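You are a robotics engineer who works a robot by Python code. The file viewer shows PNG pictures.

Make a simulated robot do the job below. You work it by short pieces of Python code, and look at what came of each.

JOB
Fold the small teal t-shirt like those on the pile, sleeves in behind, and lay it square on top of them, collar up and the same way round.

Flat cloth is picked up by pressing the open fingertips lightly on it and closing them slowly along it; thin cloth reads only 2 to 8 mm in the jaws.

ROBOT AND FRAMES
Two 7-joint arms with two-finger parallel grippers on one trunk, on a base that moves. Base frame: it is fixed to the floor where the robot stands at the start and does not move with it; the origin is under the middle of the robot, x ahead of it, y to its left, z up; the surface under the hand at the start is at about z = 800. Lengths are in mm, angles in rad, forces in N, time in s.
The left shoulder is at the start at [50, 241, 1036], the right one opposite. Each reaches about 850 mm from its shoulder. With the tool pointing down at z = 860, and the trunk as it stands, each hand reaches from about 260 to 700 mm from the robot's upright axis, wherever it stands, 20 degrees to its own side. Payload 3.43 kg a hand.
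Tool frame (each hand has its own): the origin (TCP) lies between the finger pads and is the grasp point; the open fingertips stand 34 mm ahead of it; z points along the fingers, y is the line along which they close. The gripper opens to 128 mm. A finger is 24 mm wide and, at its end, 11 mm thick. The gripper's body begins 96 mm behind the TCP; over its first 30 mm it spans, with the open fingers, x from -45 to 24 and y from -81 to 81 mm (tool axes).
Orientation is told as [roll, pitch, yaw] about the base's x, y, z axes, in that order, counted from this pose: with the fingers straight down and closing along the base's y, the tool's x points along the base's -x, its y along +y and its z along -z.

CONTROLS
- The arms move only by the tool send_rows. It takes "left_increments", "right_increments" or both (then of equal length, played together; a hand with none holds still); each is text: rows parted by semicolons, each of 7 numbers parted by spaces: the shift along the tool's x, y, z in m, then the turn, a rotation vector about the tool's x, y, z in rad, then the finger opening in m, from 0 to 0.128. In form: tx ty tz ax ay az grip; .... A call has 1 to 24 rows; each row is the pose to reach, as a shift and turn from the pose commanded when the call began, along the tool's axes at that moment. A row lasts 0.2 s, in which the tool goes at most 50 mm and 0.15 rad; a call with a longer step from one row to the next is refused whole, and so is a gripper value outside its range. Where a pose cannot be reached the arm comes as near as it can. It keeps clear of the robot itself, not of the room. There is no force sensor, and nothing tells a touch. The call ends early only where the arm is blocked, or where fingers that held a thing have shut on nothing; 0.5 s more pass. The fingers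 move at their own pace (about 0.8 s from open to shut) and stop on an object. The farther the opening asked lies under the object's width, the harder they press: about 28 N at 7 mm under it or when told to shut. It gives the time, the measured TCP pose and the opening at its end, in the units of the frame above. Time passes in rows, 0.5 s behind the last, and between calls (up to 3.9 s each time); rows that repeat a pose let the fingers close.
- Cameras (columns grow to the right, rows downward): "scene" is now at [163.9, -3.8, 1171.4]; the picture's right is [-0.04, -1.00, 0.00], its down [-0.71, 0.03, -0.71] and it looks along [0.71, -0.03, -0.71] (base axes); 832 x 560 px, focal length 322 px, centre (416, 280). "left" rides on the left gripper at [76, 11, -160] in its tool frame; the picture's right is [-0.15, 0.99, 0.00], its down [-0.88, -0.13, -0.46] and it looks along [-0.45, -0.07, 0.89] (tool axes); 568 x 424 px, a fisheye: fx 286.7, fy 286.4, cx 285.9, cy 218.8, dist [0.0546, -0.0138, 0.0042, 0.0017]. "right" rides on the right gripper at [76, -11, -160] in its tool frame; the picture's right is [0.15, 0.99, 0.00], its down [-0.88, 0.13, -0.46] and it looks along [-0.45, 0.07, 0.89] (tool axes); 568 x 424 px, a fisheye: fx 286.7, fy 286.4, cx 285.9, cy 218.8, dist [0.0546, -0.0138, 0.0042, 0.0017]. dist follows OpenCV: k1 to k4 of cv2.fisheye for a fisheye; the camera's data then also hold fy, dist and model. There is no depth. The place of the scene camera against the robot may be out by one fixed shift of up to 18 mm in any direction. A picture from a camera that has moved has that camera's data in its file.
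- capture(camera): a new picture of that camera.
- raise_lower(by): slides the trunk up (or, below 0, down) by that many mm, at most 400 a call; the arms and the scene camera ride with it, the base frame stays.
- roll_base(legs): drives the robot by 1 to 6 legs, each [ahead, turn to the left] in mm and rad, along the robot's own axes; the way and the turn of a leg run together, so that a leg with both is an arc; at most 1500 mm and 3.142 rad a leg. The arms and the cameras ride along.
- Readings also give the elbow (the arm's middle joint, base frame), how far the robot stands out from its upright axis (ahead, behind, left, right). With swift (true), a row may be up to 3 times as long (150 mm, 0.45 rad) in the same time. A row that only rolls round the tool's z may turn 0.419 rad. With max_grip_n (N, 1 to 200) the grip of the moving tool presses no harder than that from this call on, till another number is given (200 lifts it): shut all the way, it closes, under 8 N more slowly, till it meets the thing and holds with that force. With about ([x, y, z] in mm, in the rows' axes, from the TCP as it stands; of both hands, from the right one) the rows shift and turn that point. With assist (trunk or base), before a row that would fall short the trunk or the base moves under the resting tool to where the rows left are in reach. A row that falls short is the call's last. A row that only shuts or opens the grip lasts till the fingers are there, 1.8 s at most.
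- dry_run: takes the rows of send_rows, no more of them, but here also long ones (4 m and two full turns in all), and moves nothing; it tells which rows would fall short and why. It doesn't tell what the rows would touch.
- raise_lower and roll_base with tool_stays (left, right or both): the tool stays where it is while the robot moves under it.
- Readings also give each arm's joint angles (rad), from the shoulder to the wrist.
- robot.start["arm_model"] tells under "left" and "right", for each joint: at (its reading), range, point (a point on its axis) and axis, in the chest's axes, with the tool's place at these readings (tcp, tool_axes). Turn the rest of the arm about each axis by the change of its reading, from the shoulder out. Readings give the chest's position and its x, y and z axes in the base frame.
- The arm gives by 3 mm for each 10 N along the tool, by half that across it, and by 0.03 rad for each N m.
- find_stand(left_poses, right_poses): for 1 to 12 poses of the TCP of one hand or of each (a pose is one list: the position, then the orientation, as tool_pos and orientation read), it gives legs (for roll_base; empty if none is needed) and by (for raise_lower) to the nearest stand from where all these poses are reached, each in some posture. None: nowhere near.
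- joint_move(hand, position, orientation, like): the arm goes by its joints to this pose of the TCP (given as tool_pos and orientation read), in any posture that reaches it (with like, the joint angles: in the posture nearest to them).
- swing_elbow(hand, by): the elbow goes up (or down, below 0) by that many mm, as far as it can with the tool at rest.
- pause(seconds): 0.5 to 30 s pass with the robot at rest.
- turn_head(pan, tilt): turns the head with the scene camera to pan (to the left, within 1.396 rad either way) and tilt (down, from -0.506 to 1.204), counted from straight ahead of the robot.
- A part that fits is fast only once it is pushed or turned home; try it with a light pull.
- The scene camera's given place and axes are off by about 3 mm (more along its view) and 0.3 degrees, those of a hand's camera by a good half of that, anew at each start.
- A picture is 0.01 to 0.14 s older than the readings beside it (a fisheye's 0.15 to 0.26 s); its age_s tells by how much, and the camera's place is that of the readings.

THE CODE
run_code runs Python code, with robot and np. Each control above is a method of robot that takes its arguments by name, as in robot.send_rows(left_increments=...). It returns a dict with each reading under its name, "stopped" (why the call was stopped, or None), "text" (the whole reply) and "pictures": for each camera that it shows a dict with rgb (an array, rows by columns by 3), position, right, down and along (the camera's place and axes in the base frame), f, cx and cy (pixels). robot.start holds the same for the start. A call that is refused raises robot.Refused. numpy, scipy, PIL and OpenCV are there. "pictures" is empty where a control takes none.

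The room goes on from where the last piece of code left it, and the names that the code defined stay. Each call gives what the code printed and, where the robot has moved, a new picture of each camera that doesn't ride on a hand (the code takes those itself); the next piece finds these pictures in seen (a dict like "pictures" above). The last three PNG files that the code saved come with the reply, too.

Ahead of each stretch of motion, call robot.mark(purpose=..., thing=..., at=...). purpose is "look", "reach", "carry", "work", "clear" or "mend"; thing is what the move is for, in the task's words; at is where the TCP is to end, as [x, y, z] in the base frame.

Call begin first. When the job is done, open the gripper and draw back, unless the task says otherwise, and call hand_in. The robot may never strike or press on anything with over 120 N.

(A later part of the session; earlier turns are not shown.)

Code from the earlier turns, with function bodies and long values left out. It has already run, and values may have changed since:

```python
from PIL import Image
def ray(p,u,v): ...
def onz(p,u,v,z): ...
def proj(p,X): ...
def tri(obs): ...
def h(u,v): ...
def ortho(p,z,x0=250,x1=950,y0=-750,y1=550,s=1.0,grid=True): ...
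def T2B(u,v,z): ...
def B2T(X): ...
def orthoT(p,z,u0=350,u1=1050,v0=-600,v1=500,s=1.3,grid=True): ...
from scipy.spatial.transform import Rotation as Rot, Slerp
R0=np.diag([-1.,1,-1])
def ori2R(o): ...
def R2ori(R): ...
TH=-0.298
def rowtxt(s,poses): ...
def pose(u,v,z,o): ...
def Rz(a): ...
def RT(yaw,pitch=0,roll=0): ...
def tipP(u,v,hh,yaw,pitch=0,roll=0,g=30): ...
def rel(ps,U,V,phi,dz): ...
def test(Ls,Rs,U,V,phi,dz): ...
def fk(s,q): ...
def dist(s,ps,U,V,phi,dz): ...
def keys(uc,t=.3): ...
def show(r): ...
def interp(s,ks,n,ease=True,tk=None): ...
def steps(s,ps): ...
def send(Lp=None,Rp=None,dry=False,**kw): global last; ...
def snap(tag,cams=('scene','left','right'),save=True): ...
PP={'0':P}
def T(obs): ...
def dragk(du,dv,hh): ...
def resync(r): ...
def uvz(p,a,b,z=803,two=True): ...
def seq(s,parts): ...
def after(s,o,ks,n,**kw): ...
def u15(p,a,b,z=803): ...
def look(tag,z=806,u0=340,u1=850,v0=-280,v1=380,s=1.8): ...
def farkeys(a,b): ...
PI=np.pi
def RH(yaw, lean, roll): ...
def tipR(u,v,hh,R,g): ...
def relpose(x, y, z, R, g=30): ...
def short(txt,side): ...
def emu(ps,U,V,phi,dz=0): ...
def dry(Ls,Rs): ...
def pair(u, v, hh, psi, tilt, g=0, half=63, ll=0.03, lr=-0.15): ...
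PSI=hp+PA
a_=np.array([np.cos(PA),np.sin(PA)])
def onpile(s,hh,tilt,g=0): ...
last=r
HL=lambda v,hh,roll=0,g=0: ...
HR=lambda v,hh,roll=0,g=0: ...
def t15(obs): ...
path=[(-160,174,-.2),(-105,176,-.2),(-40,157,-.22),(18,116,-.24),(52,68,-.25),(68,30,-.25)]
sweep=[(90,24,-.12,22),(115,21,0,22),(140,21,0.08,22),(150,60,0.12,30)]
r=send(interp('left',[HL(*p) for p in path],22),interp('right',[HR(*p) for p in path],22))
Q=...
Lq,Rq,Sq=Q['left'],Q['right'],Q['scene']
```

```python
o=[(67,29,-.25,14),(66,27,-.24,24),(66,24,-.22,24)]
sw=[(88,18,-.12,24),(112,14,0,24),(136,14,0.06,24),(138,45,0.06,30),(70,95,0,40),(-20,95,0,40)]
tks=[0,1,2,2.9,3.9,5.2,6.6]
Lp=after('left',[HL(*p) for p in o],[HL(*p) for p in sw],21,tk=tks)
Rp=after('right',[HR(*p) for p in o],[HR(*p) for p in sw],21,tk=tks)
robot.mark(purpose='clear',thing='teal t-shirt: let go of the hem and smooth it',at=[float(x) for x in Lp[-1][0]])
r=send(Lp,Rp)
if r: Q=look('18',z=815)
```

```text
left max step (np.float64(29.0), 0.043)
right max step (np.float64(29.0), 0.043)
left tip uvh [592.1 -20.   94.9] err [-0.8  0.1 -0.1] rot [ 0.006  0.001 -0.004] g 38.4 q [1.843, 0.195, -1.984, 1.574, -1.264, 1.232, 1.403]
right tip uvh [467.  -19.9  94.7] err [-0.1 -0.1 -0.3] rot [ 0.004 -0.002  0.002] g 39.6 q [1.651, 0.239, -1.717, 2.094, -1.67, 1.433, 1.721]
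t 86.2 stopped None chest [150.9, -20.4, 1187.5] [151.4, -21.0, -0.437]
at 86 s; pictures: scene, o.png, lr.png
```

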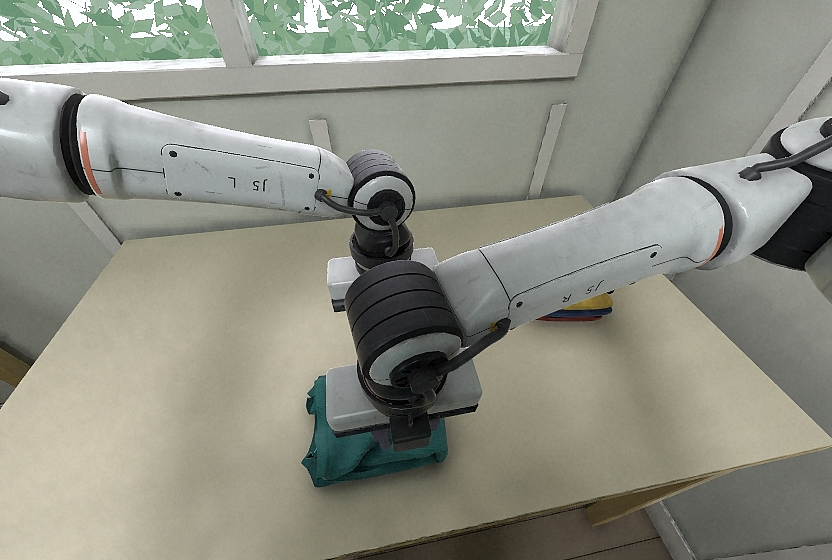

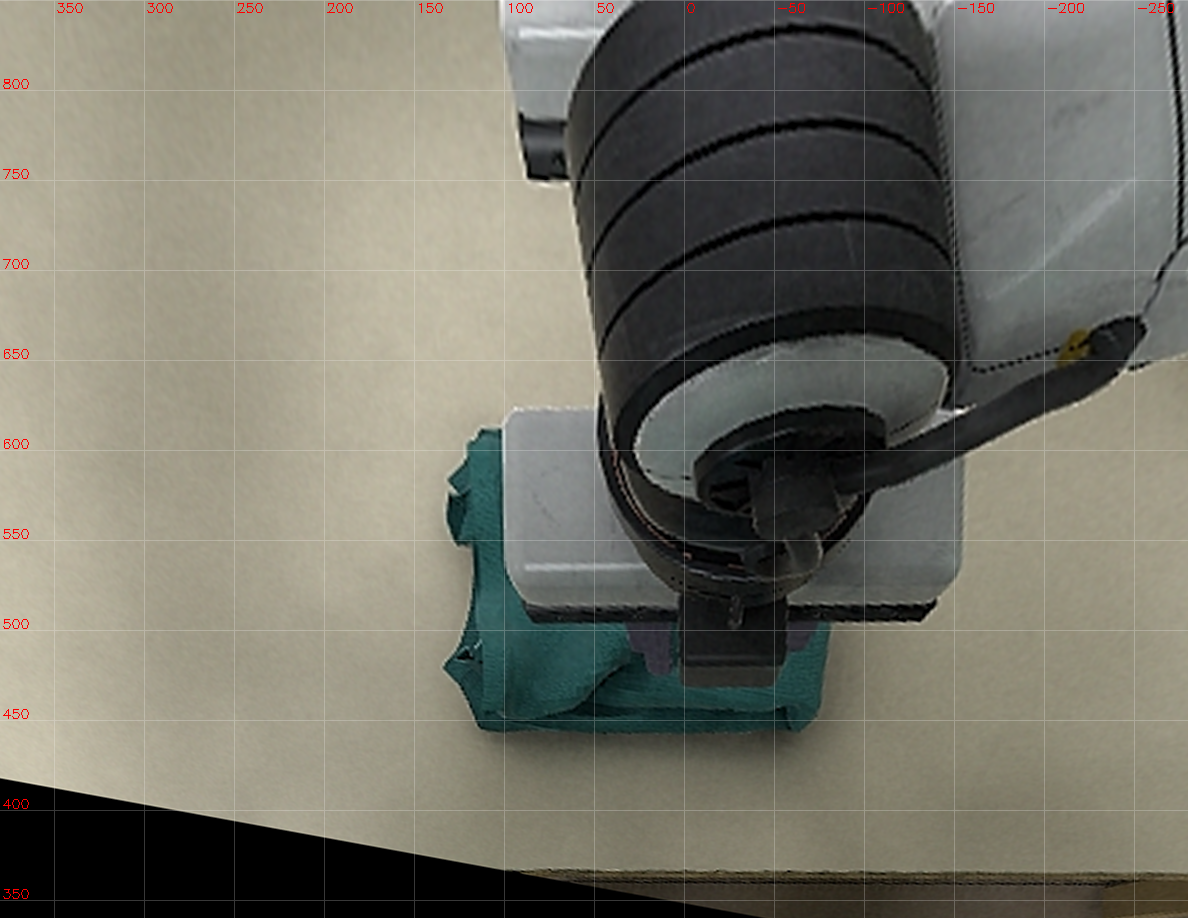

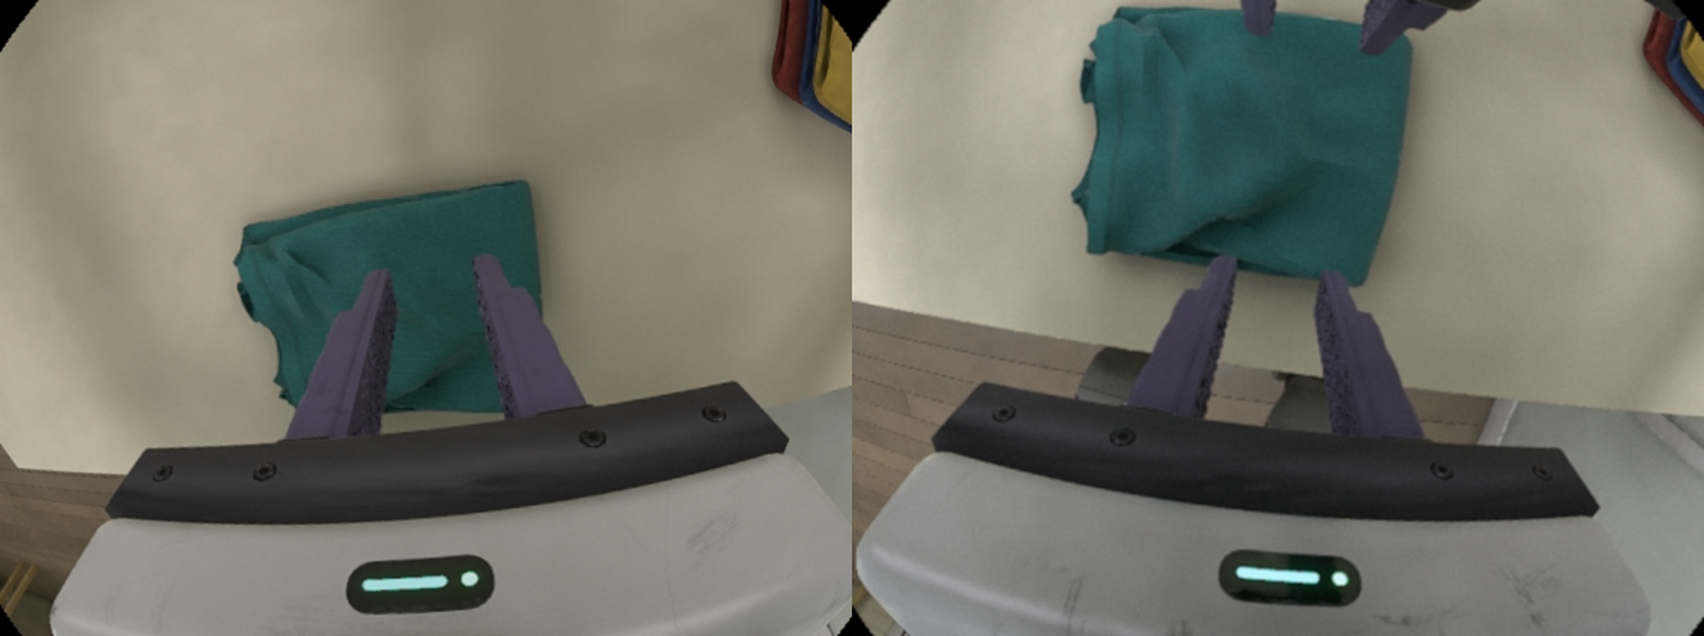

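```python
Lq,Rq,Sq=Q['left'],Q['right'],Q['scene']
Image.fromarray(Rq['rgb'][0:210,130:400]).resize((1350,1050),Image.BICUBIC).save('z.png')
Image.fromarray(np.hstack([orthoT(Lq,815,u0=410,u1=660,v0=-120,v1=160,s=3),orthoT(Rq,815,u0=410,u1=660,v0=-120,v1=160,s=3)])).save('o.png')
Image.fromarray(np.hstack([orthoT(PP['16']['left'],z,u0=600,u1=880,v0=-500,v1=-230,s=2.5) for z in (856,)]+[orthoT(PP['15']['scene'],856,u0=600,u1=880,v0=-500,v1=-230,s=2.5)])).save('pile.png')
```

```text
at 86 s; pictures: z.png, o.png, pile.png
```

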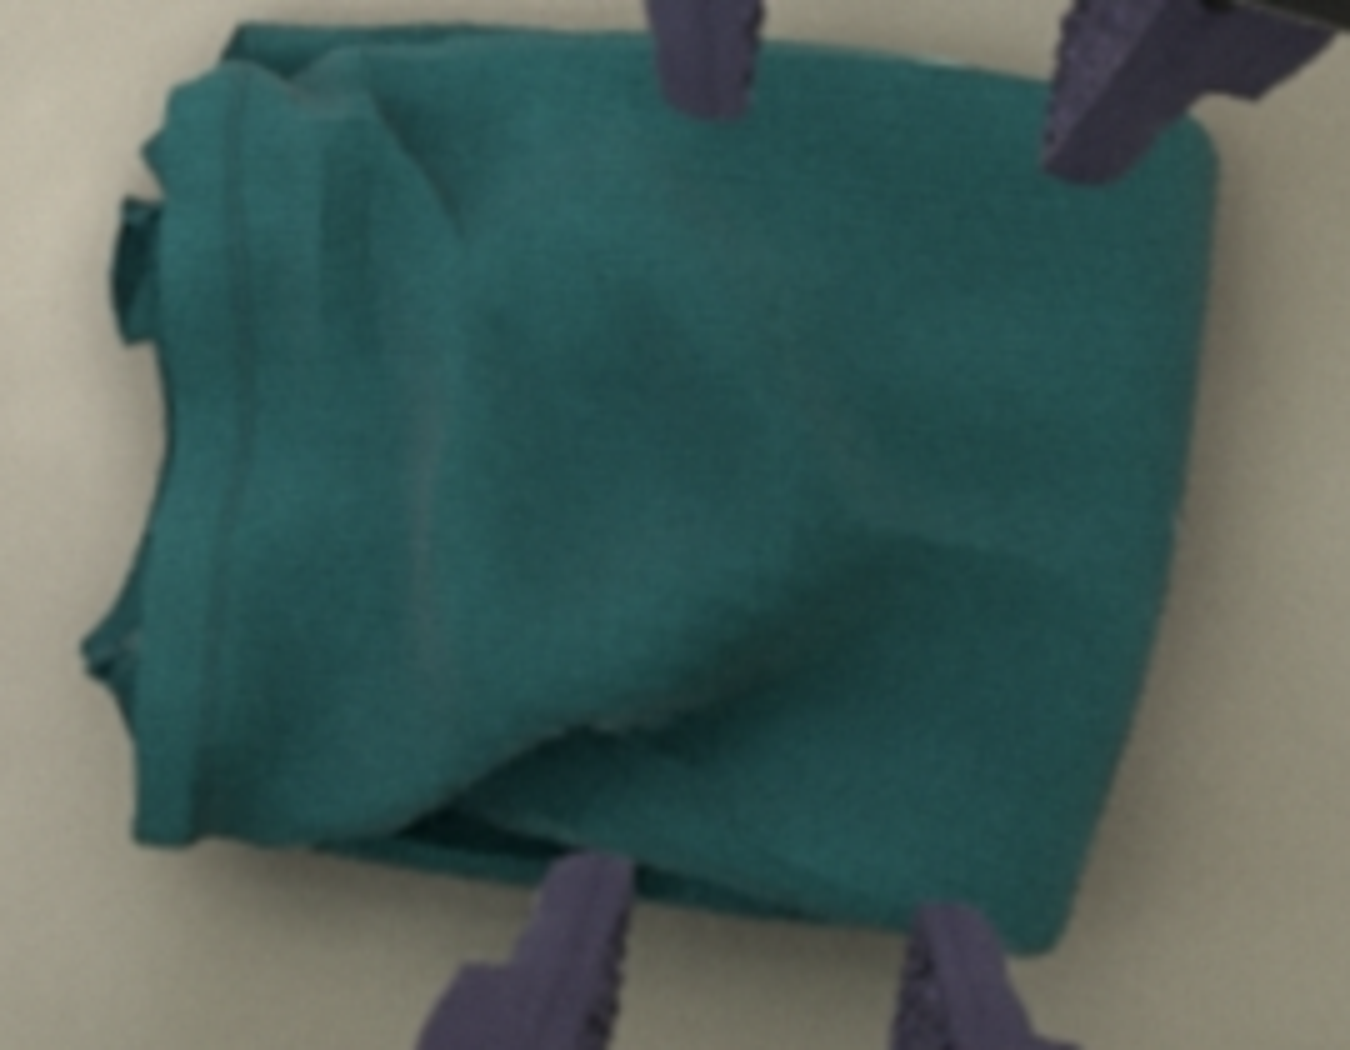

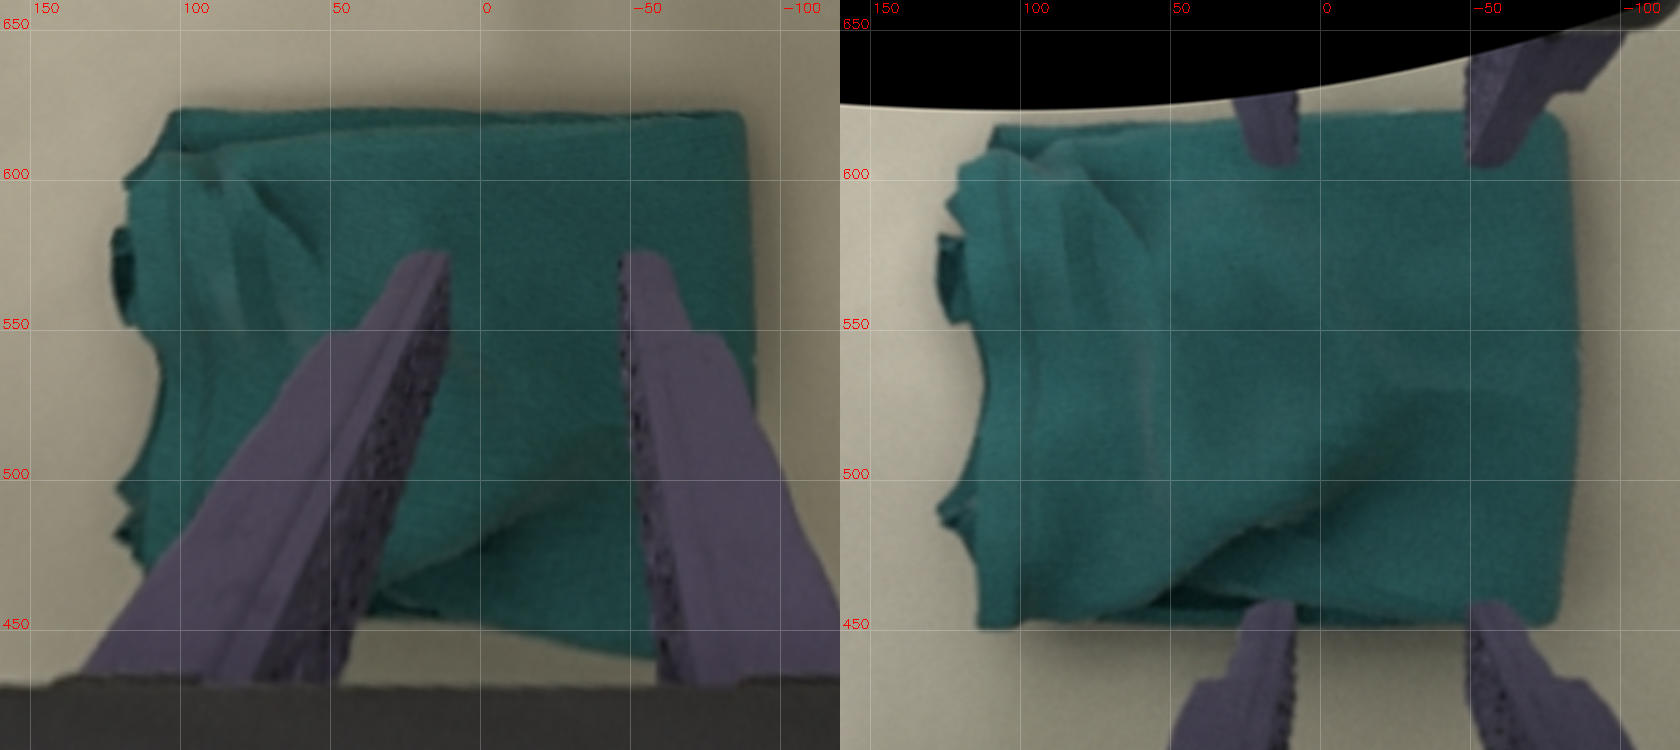

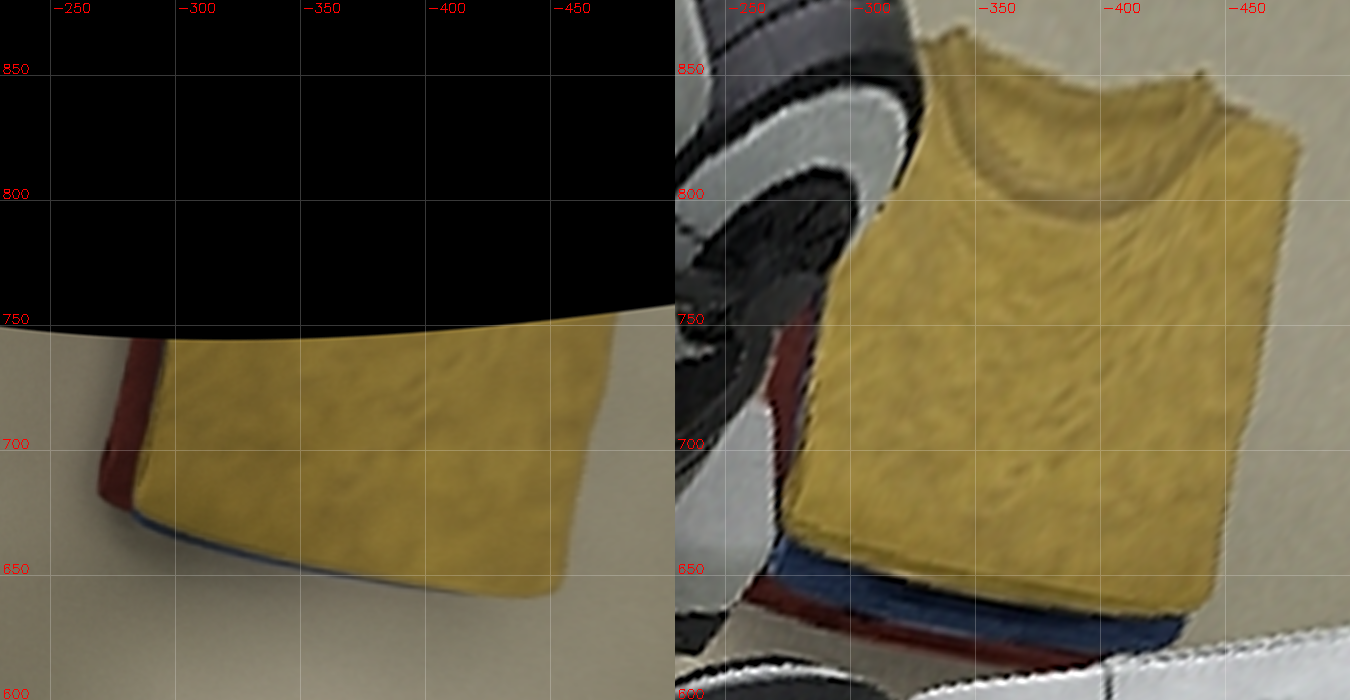

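```python
N0=np.array([652,-365.])
def pair(u,v,hh,psi,tilt,g=0,half=63,ll=0.02,lr=-0.10):
    Qp=Rz(psi);out=[]
    for sgn,lean in((1,ll),(-1,lr)):
        R=Rz(TH)@Qp@Rot.from_euler('x',-tilt).as_matrix()@Rot.from_euler('y',lean).as_matrix()@Rz(PI)@R0
        o=Qp@np.array([sgn*half,0,0]);out.append(tipR(u+o[0],v+o[1],hh,R,g))
    return out
def onpile(s,hh,tilt,g=0,**kw):
    c=N0+a_*s;return pair(c[0],c[1],hh,PSI,tilt,g,**kw)
def stand(a,t):
    ph0=last['robot x, y, heading'][2]-TH;c=B2T(list(last['robot x, y, heading'][:2])+[0])
    ch=a*np.sinc(t/2/np.pi);return c[0]+ch*np.cos(ph0+t/2),c[1]+ch*np.sin(ph0+t/2),ph0+t
pre=[pair(536,-65,10,0,0),pair(536,0,130,0,0),pair(536,20,260,0,0)]
for a,t in[(0,-0.38),(0,-0.45),(35,-0.38),(35,-0.45),(50,-0.42)]:
  U,V,phi=stand(a,t)
  for dz in (0,-100):
    for tl,te in ((1.0,0.45),(0.9,0.6),(1.0,0.7)):
        post=[onpile(60,310,0.6),onpile(130,305,0.85),onpile(205,295,tl),onpile(195,260,tl),onpile(155,215,tl*.75+te*.25),onpile(110,170,(tl+te)/2),onpile(60,120,tl*.2+te*.8),onpile(20,80,te),onpile(-10,75,te*.6),onpile(-45,70,0.1)]
        mid=[pair(560,-150,290,0.5,0.2)]
        Ls=[p[0] for p in pre]+emu([p[0] for p in mid+post],U,V,phi,dz)
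        Rs=[p[1] for p in pre]+emu([p[1] for p in mid+post],U,V,phi,dz)
        print(a,t,round(U),round(phi,2),dz,tl,te,dry(Ls,Rs))
```

```text
0 -0.38 151 -0.52 0 1.0 0.45 ok
0 -0.38 151 -0.52 0 0.9 0.6 ('L', ([7], "row 7: the arm would meet the robot's body"), 'R', ([], ''), '')
0 -0.38 151 -0.52 0 1.0 0.7 ok
0 -0.38 151 -0.52 -100 1.0 0.45 ('L', ([5, 7], "row 5: the arm would meet the robot's body"), 'R', ([], ''), '')
0 -0.38 151 -0.52 -100 0.9 0.6 ('L', ([5, 7, 8, 9], "row 5: the arm would meet the robot's body"), 'R', ([7], 'row 7: the arm is stretched'), '')
0 -0.38 151 -0.52 -100 1.0 0.7 ('L', ([5, 7], "row 5: the arm would meet the robot's body"), 'R', ([], ''), '')
0 -0.45 151 -0.59 0 1.0 0.45 ok
0 -0.45 151 -0.59 0 0.9 0.6 ('L', ([], ''), 'R', ([7, 8], 'row 7: the arm is stretched'), '')
0 -0.45 151 -0.59 0 1.0 0.7 ok
0 -0.45 151 -0.59 -100 1.0 0.45 ('L', ([], ''), 'R', ([7], 'row 7: the arm is stretched'), '')
0 -0.45 151 -0.59 -100 0.9 0.6 ('L', ([7], 'row 7: the arm is stretched'), 'R', ([7, 8], 'row 7: the arm is stretched'), '')
0 -0.45 151 -0.59 -100 1.0 0.7 ('L', ([], ''), 'R', ([7], 'row 7: the arm is stretched'), '')
35 -0.38 184 -0.52 0 1.0 0.45 ok
35 -0.38 184 -0.52 0 0.9 0.6 ok
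35 -0.38 184 -0.52 0 1.0 0.7 ('L', ([12], 'row 12: joint 5, 7 at its end (1 is at the shoulder)'), 'R', ([], ''), '')
35 -0.38 184 -0.52 -100 1.0 0.45 ok
35 -0.38 184 -0.52 -100 0.9 0.6 ('L', ([7], "row 7: the arm would meet the robot's body"), 'R', ([], ''), '')
35 -0.38 184 -0.52 -100 1.0 0.7 ok
35 -0.45 183 -0.59 0 1.0 0.45 ok
35 -0.45 183 -0.59 0 0.9 0.6 ok
35 -0.45 183 -0.59 0 1.0 0.7 ('L', ([12], 'row 12: joint 5, 7 at its end (1 is at the shoulder)'), 'R', ([], ''), '')
35 -0.45 183 -0.59 -100 1.0 0.45 ok
35 -0.45 183 -0.59 -100 0.9 0.6 ('L', ([], ''), 'R', ([7], 'row 7: the arm is stretched'), '')
35 -0.45 183 -0.59 -100 1.0 0.7 ok
50 -0.42 198 -0.56 0 1.0 0.45 ok
50 -0.42 198 -0.56 0 0.9 0.6 ok
50 -0.42 198 -0.56 0 1.0 0.7 ('L', ([12], 'row 12: joint 5, 7 at its end (1 is at the shoulder)'), 'R', ([], ''), '')
50 -0.42 198 -0.56 -100 1.0 0.45 ok
50 -0.42 198 -0.56 -100 0.9 0.6 ok
50 -0.42 198 -0.56 -100 1.0 0.7 ok
at 86 s; pictures: scene
```

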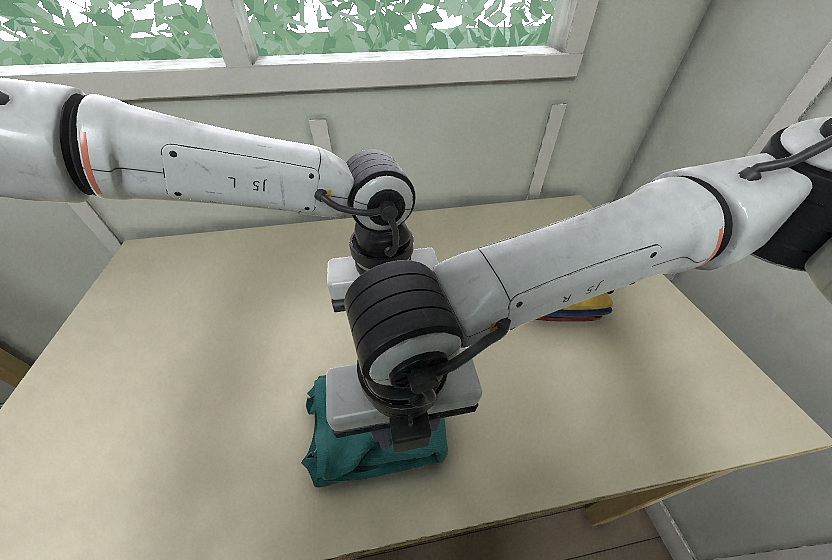

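```python
def torob(p,b):
    q=dict(p);Qz=Rz(-b[2]);q['position']=Qz@(np.array(p['position'])-[b[0],b[1],0])
    for k in('right','down','along'): q[k]=Qz@np.array(p[k])
    return q
b0=(0,0,0);b1=(151.1,-19.3,-0.27)
l5,l6,l7=torob(PP['5']['left'],b0),torob(PP['6']['left'],b1),torob(PP['7']['left'],b1)
r5,r6,r7=torob(PP['5']['right'],b0),torob(PP['6']['right'],b1),torob(PP['7']['right'],b1)
print(tri([(l5,*h(1057,187)),(l6,*h(843,164)),(l7,654/1.5,125/1.5)]))
print(tri([(l5,*h(1083,246)),(l6,*h(876,253))]))
print(tri([(r5,*h(105,75)),(r6,*h(264,92)),(r7,(1124-852)/1.5,72/1.5)]))
print(tri([(r5,*h(99,171)),(r6,*h(227,201)),(r7,(1109-852)/1.5,137/1.5)]))
print('corner',tri([(r6,*h(60,243)),(r7,(1020-852)/1.5,148/1.5)]))
a=Image.fromarray(PP['7']['left']['rgb'][0:200,360:568]).resize((832,800),Image.BICUBIC);b=Image.fromarray(PP['7']['right']['rgb'][0:200,40:248]).resize((832,800),Image.BICUBIC)
Image.fromarray(np.hstack([np.array(a),np.array(b)])).save('z.png')
```

```text
(array([138.2,  75.2, 839.6]), [0.9, 0.7, 0.2])
(array([120.3, 122.7, 842.6]), [0.1, 0.1])
(array([138.9, -78.2, 837. ]), [1.1, 0.8, 0.3])
(array([ 116.2, -126.5,  836.5]), [1.1, 0.6, 0.6])
corner (array([  68.9, -136.9,  898.4]), [0.9, 0.9])
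at 86 s; pictures: z.png
```

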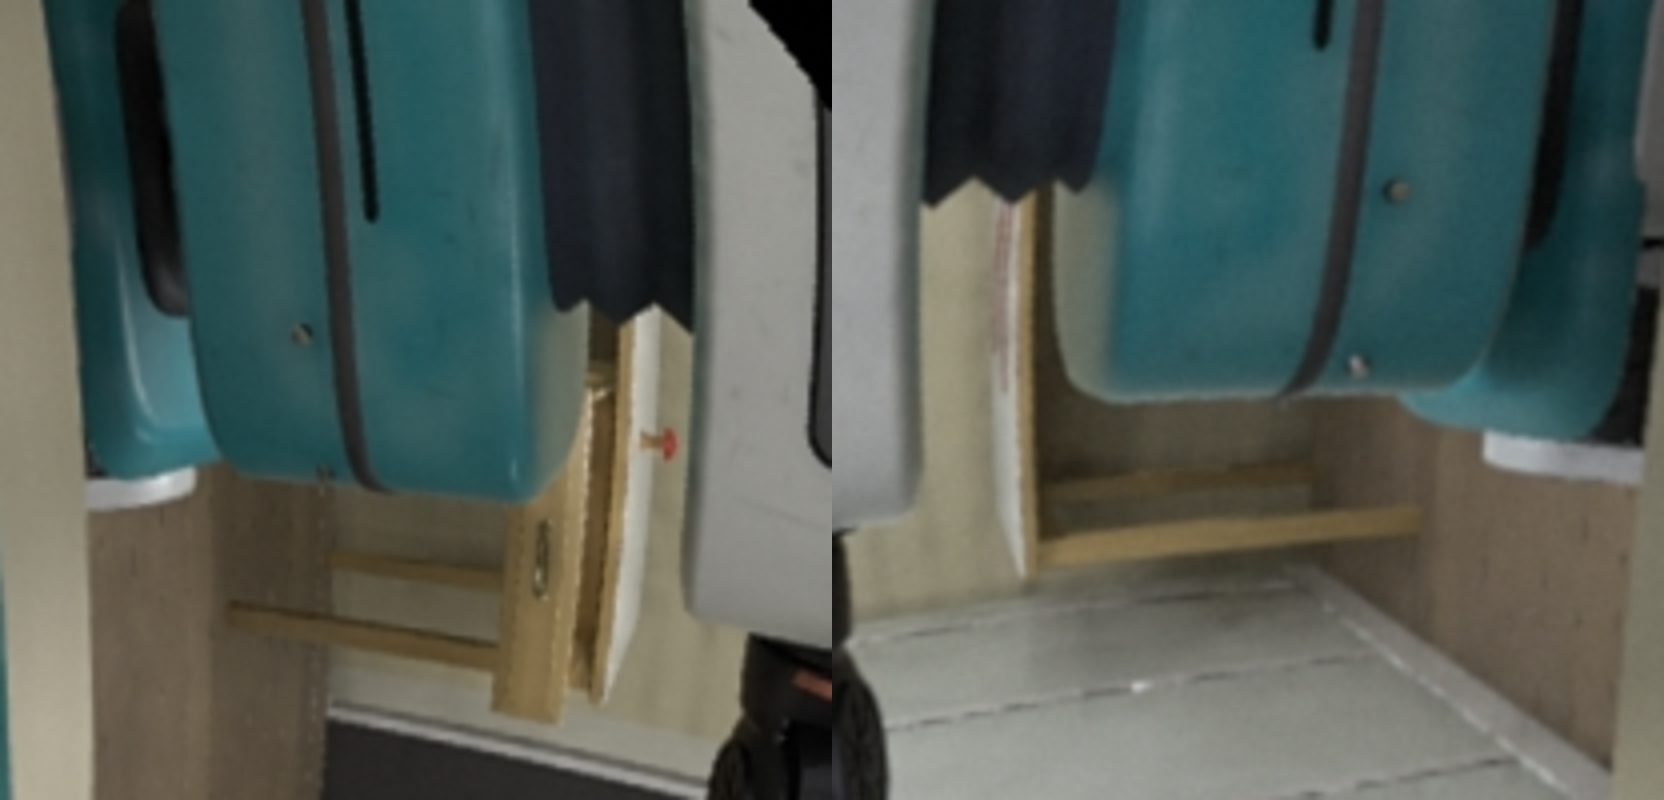

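```python
uL,uR=598,474
def pinch(side,vin,hin,al,g,gcmd=None):
    f=HL if side=='left' else HR
    return f(vin-g/2*np.cos(al),hin-g/2*np.sin(al),al,g if gcmd is None else gcmd)
kL=pinch('left',-62,50,0.17,35);kR=pinch('right',-56,50,0.17,35)
robot.mark(purpose='reach',thing='folded teal t-shirt: fold end',at=[float(x) for x in kL[0]])
r=robot.roll_base(legs=[[15,-0.42]],tool_stays='both');last=r;show(r);resync(r)
r=send(interp('left',[kL],8),interp('right',[kR],8))
if r: 
    Q=look('19',z=815);Lq,Rq=Q['left'],Q['right']
    Image.fromarray(np.hstack([orthoT(Lq,812,u0=410,u1=660,v0=-140,v1=140,s=3),orthoT(Rq,812,u0=410,u1=660,v0=-140,v1=140,s=3)])).save('o.png')
```

```text
left tip uvh [592.5 -21.2  95.1] err [-0.6 -0.9  0.1] rot [-0.004  0.004 -0.001] g 38.4 q [2.033, 0.771, -2.196, 2.084, -1.388, 1.159, 1.726]
right tip uvh [466.6 -20.3  95. ] err [-0.4 -0.2 -0. ] rot [ 0.     0.001 -0.006] g 39.6 q [1.623, -0.169, -1.677, 1.805, -1.646, 1.433, 1.426]
t 90.7 stopped None chest [162.8, -29.0, 1187.2] [162.6, -29.9, -0.864]
left max step (np.float64(12.7), 0.028)
right max step (np.float64(12.1), 0.027)
left tip uvh [598.  -79.7  46.9] err [-0.1 -0.4 -0.1] rot [-0.002 -0.     0.001] g 35.4 q [1.847, 0.41, -2.168, 1.731, -1.316, 1.227, 1.735]
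right tip uvh [474.  -73.2  46.6] err [ 0.   0.2 -0.4] rot [-0.005  0.    -0.001] g 36.6 q [1.496, 0.12, -1.747, 1.899, -1.745, 1.232, 1.253]
t 92.7 stopped None chest [162.8, -28.9, 1187.2] [162.6, -29.9, -0.864]
at 93 s; pictures: scene, lr.png, o.png
```

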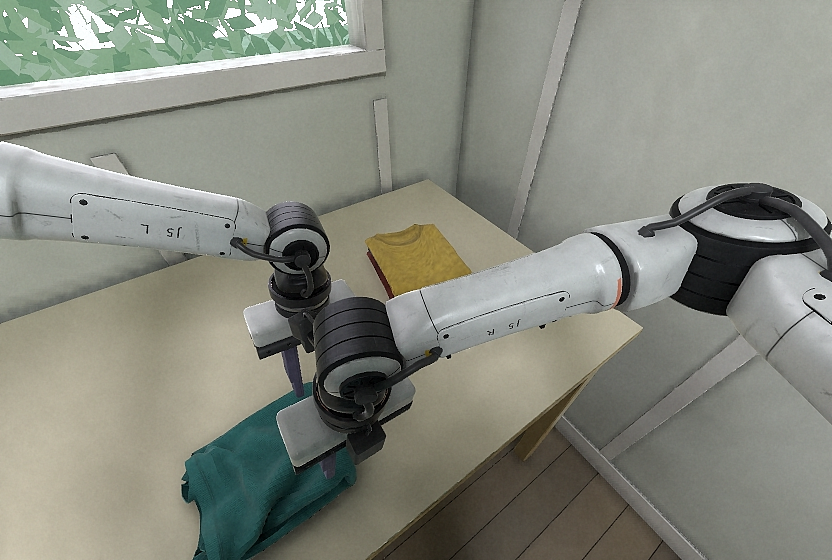

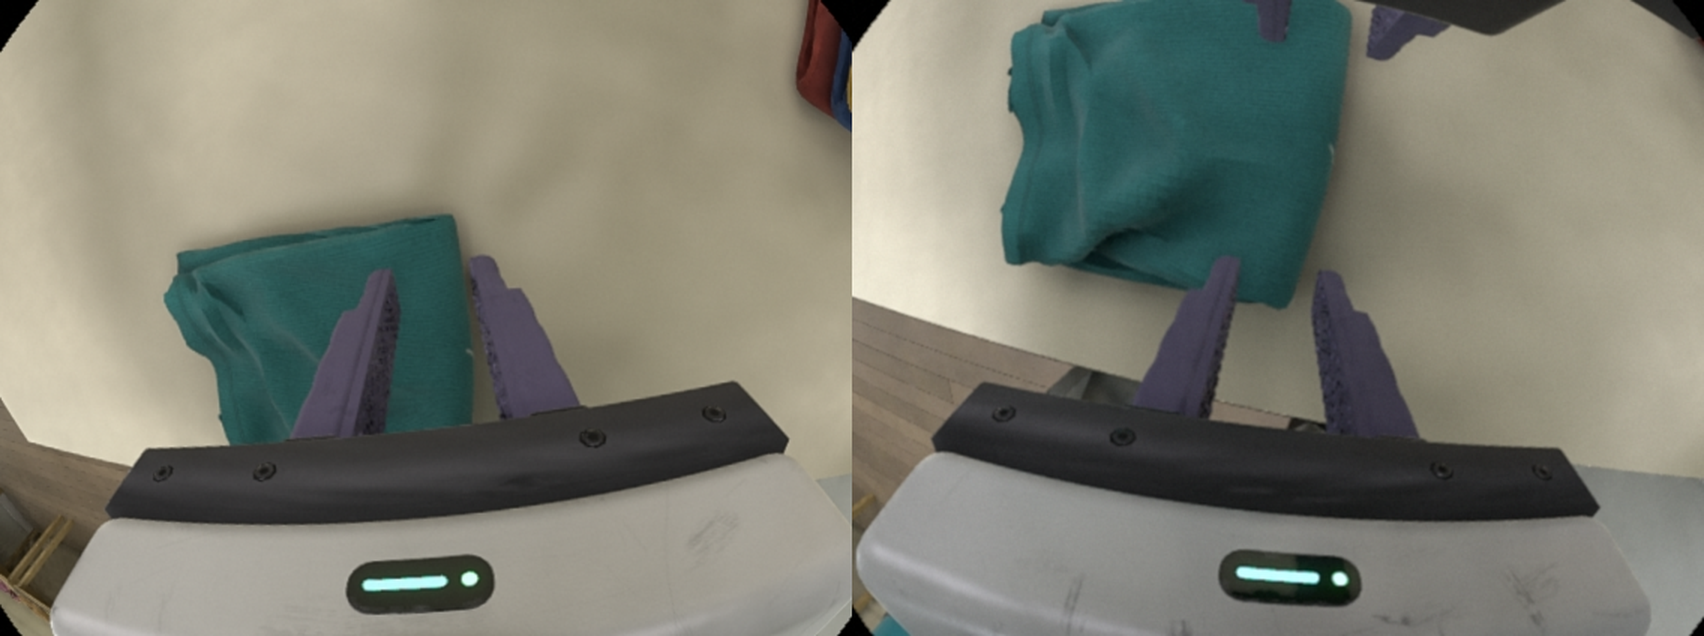

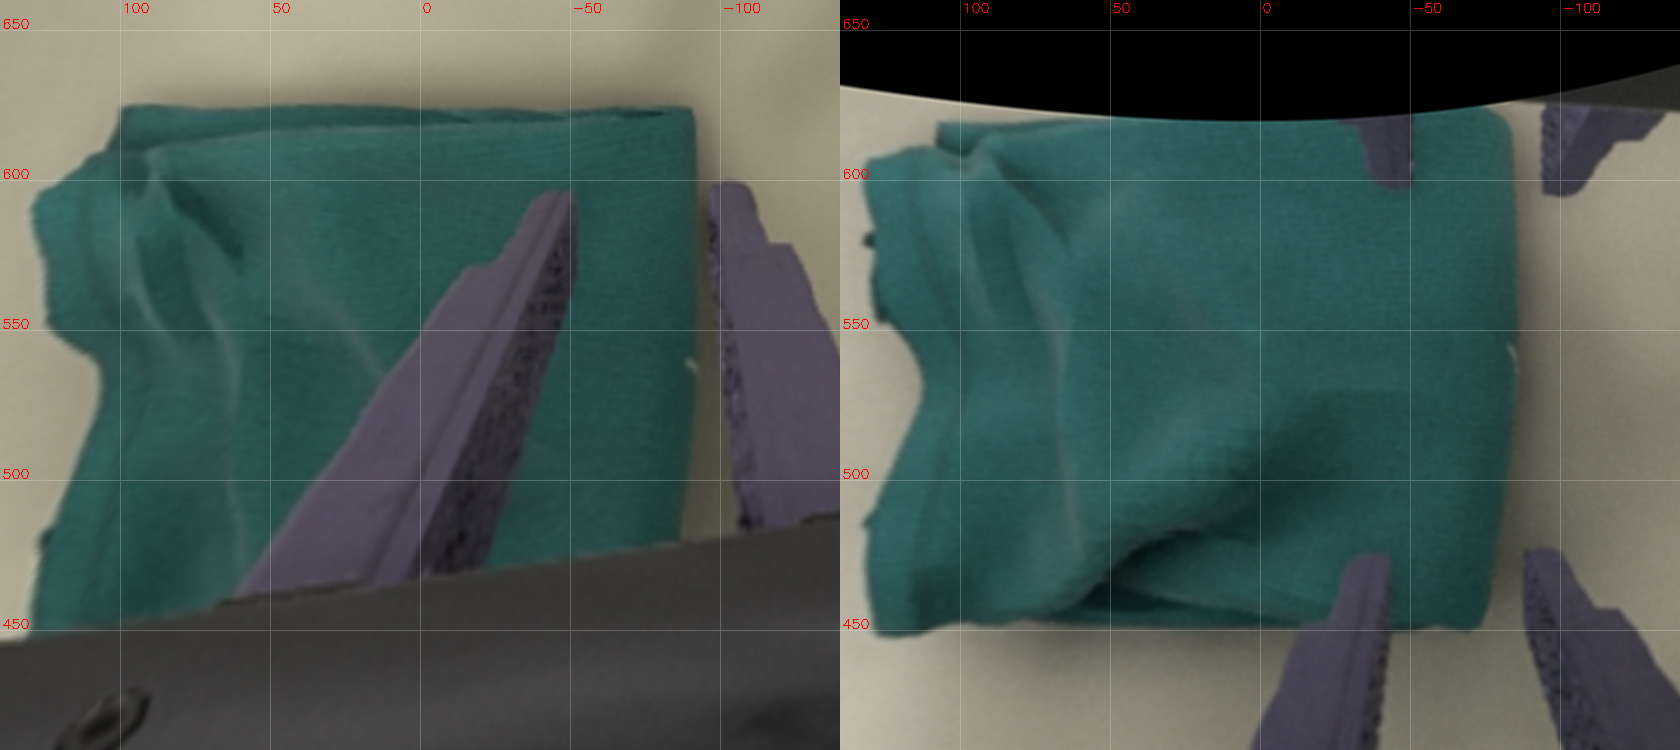

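```python
vinL,vinR=-62,-54
aL=interp('left',[pinch('left',vinL,24,0.17,39),pinch('left',vinL,6.2,0.17,39)],8,tk=[0,1,2])
aR=interp('right',[pinch('right',vinR,24,0.17,40),pinch('right',vinR,7.0,0.17,40)],8,tk=[0,1,2])
robot.mark(purpose='reach',thing='folded teal t-shirt: fold end',at=[float(x) for x in aL[-1][0]])
r=send(aL,aR)
Q=snap('20',save=False)
Image.fromarray(np.hstack([Q['left']['rgb'],Q['right']['rgb']])).resize((1704,636),Image.LANCZOS).save('lr.png')
```

```text
left max step (np.float64(7.5), 0.0)
right max step (np.float64(7.5), 0.0)
left tip uvh [597.8 -81.2   4.4] err [-0.3  0.1  1.5] rot [-0.002 -0.002  0.001] g 38.6 q [1.758, 0.377, -2.199, 1.681, -1.379, 1.166, 1.747]
right tip uvh [474.3 -73.5   5.4] err [0.4 0.2 1.8] rot [-0.002  0.001  0.001] g 39.6 q [1.421, 0.112, -1.813, 1.852, -1.827, 1.175, 1.239]
t 94.8 stopped None chest [162.3, -28.8, 1187.3] [162.6, -29.9, -0.864]
at 95 s; pictures: scene, lr.png
```

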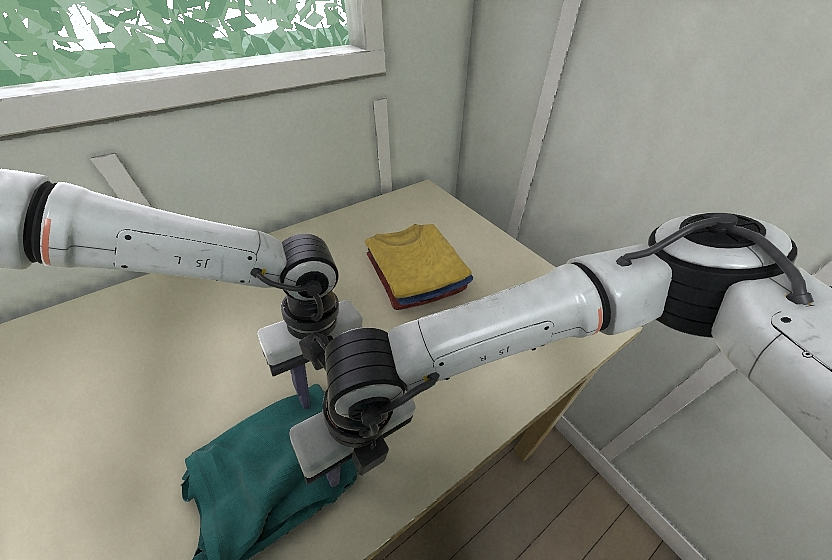

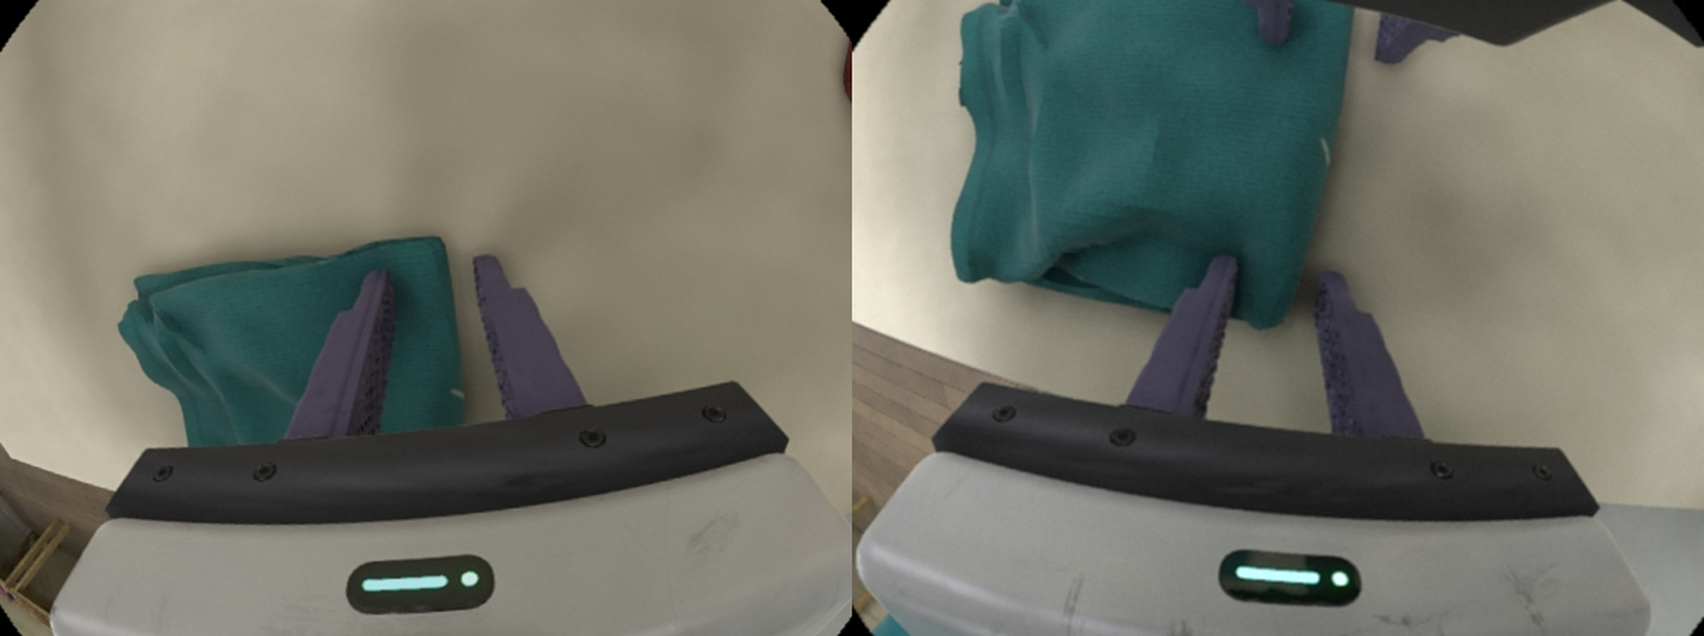

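```python
gs=[35,31,27,23,19,15,11,6,0,0,0]
def al(g): return float(np.interp(g,[9,18,26,39],[0.33,0.25,0.205,0.17]))
cL=[pinch('left',vinL,5.8,al(g),max(g,9),g) for g in gs];cR=[pinch('right',vinR,6.8,al(g),max(g,9),g) for g in gs]
robot.mark(purpose='work',thing='folded teal t-shirt: grip the fold end',at=[float(x) for x in cL[-1][0]])
r=send(cL,cR)
Q=snap('21',save=False)
Image.fromarray(np.hstack([Q['left']['rgb'],Q['right']['rgb']])).resize((1704,636),Image.LANCZOS).save('lr.png')
a=Image.fromarray(Q['left']['rgb'][130:290,200:360]).resize((800,800),Image.BICUBIC);b=Image.fromarray(Q['right']['rgb'][0:260,160:420]).resize((800,800),Image.BICUBIC)
Image.fromarray(np.hstack([np.array(a),np.array(b)])).save('z.png')
```

```text
left max step (np.float64(1.7), 0.036)
right max step (np.float64(2.1), 0.036)
left tip uvh [597.7 -67.6   6.5] err [-0.6 -1.1  2.2] rot [-0.004  0.001  0.002] g 7.8 q [1.735, 0.283, -2.21, 1.571, -1.302, 1.307, 1.712]
right tip uvh [474.4 -58.7   8.4] err [ 0.1 -0.5  3.1] rot [-0.001 -0.003 -0.005] g 8.5 q [1.361, 0.202, -1.775, 1.869, -1.801, 1.058, 1.157]
t 102.3 stopped None chest [162.0, -29.0, 1187.2] [162.6, -29.9, -0.864]
at 104 s; pictures: scene, lr.png, z.png
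```

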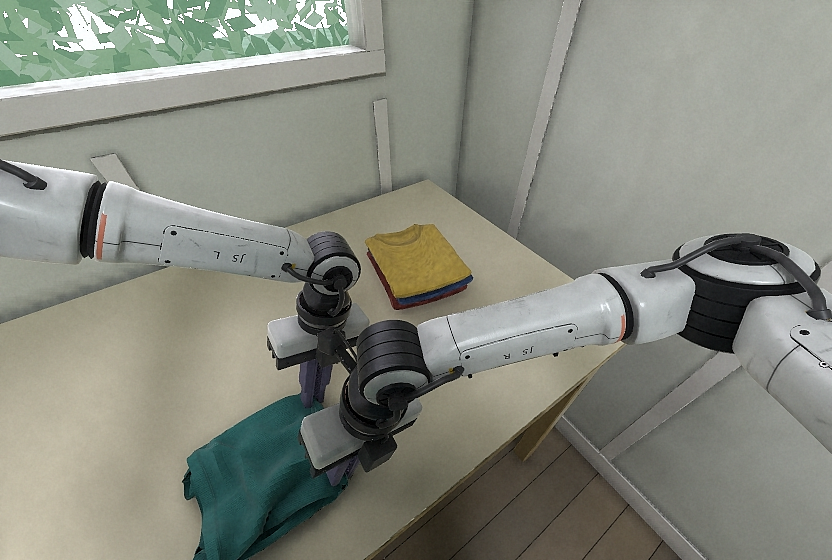

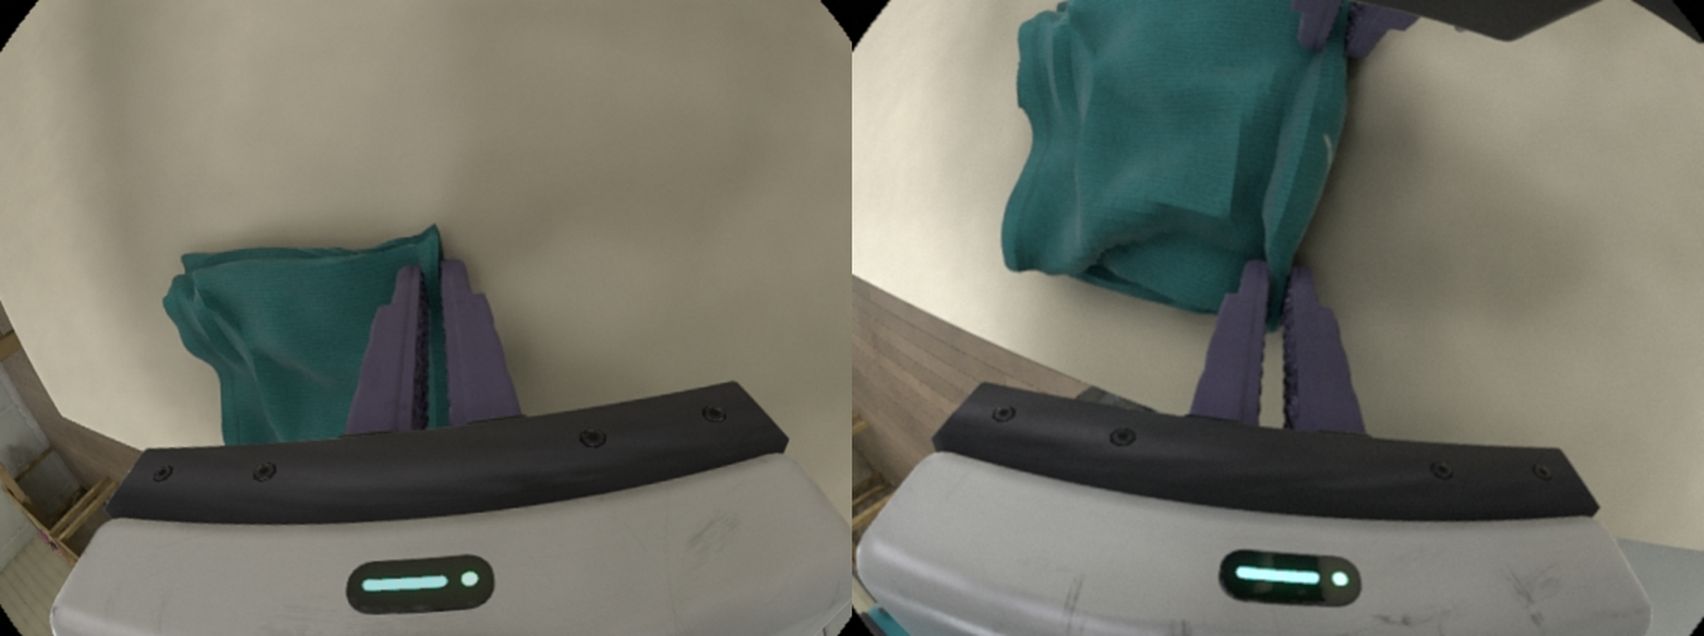

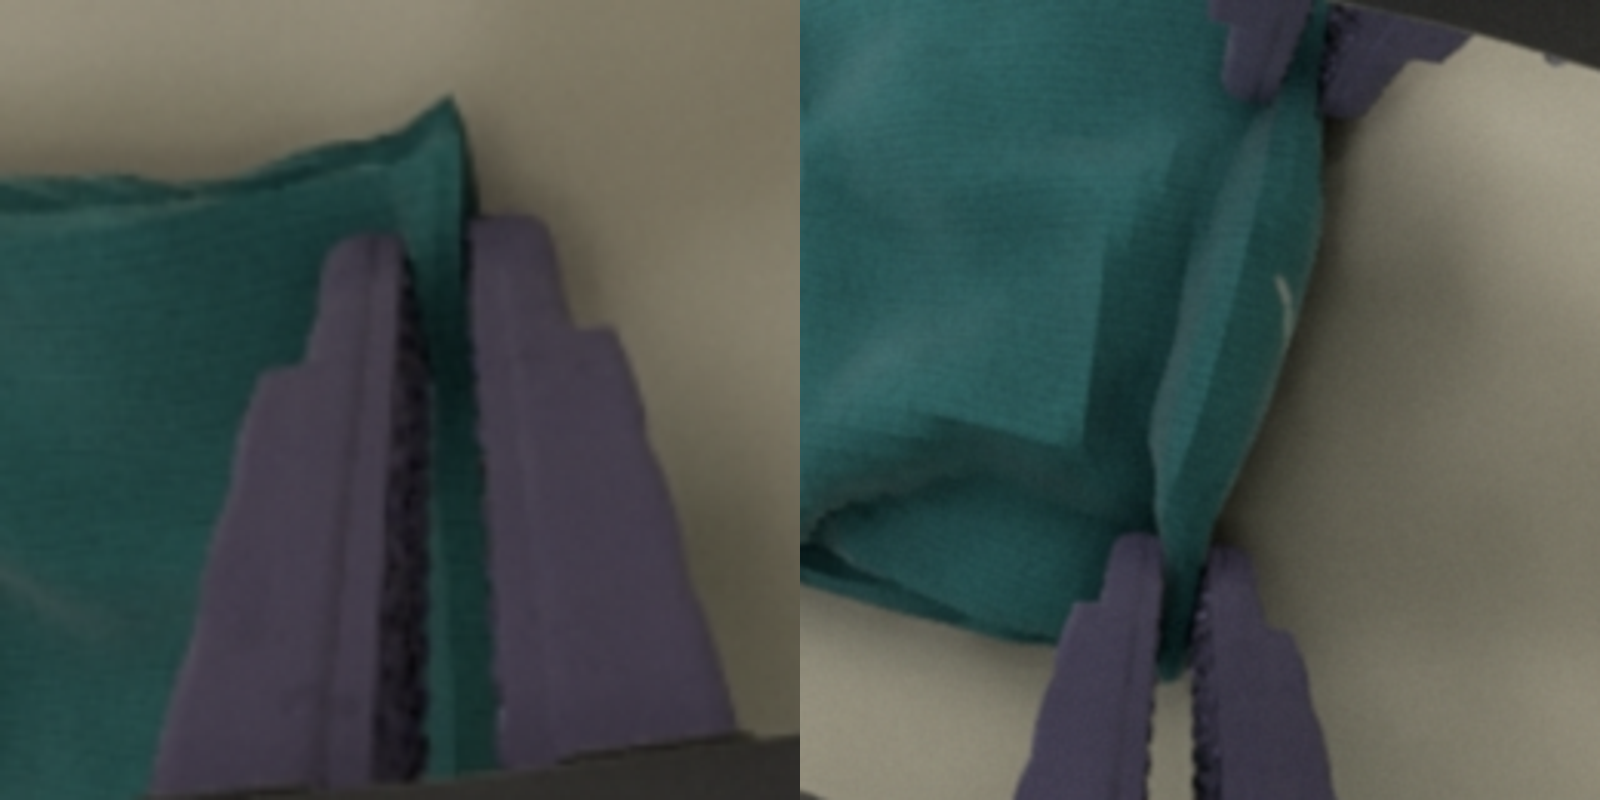

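```python
def pair(u,v,hh,psi,tilt,g=0,half=62,ll=0.02,lr=-0.10,sk=4.):
    Qp=Rz(psi);out=[]
    for sgn,lean in((1,ll),(-1,lr)):
        R=Rz(TH)@Qp@Rot.from_euler('x',-tilt).as_matrix()@Rot.from_euler('y',lean).as_matrix()@Rz(PI)@R0
        o=Qp@np.array([sgn*half,-sgn*sk*max(0,1-hh/200) if psi<0.5 else 0,0]);out.append(tipR(u+o[0],v+o[1],hh-sgn*0.5,R,g))
    return out
lift=[pair(536,-56,28,0,-0.3),pair(536,-38,85,0,-0.24),pair(538,-14,160,0,-0.16),pair(545,-10,228,0.06,-0.06),pair(562,-50,275,0.32,0.1),pair(600,-150,298,0.75,0.35)]
rest=[pair(670,-280,305,1.15,0.65),onpile(130,303,0.88),onpile(205,290,1.0),onpile(195,260,1.0),onpile(155,215,.92),onpile(110,170,.85),onpile(60,120,.75),onpile(20,80,.65),onpile(-10,75,.4),onpile(-45,70,0.1)]
print(dry([p[0] for p in lift+rest],[p[1] for p in lift+rest]))
robot.mark(purpose='carry',thing='folded teal t-shirt',at=[float(x) for x in lift[-1][0][0]])
tk=[0,.6,1.7,3,4.3,5.8,8]
r=send(interp('left',[p[0] for p in lift],24,tk=tk),interp('right',[p[1] for p in lift],24,tk=tk))
if r:
    Q=snap('22',save=False)
    Image.fromarray(np.hstack([Q['left']['rgb'],Q['right']['rgb']])).resize((1704,636),Image.LANCZOS).save('lr.png')
    Image.fromarray(Q['scene']['rgb']).resize((1664,1120),Image.LANCZOS).save('s.png')
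```

```text
ok
left max step (np.float64(25.4), 0.086)
right max step (np.float64(25.1), 0.086)
left tip uvh [ 645.1 -108.4  297.1] err [-0.4 -0.4 -0.4] rot [-0.005  0.     0.002] g 6.9 q [2.409, 0.707, -2.046, 1.932, -1.206, 1.225, 2.41]
right tip uvh [ 554.9 -193.2  298.6] err [ 0.1 -0.9  0.1] rot [-0.001  0.003  0.   ] g 7.6 q [1.97, 0.161, -1.459, 1.698, -1.52, 1.676, 0.213]
t 110.7 stopped None chest [162.7, -29.2, 1187.7] [162.6, -29.9, -0.864]
at 112 s; pictures: scene, lr.png, s.png
```

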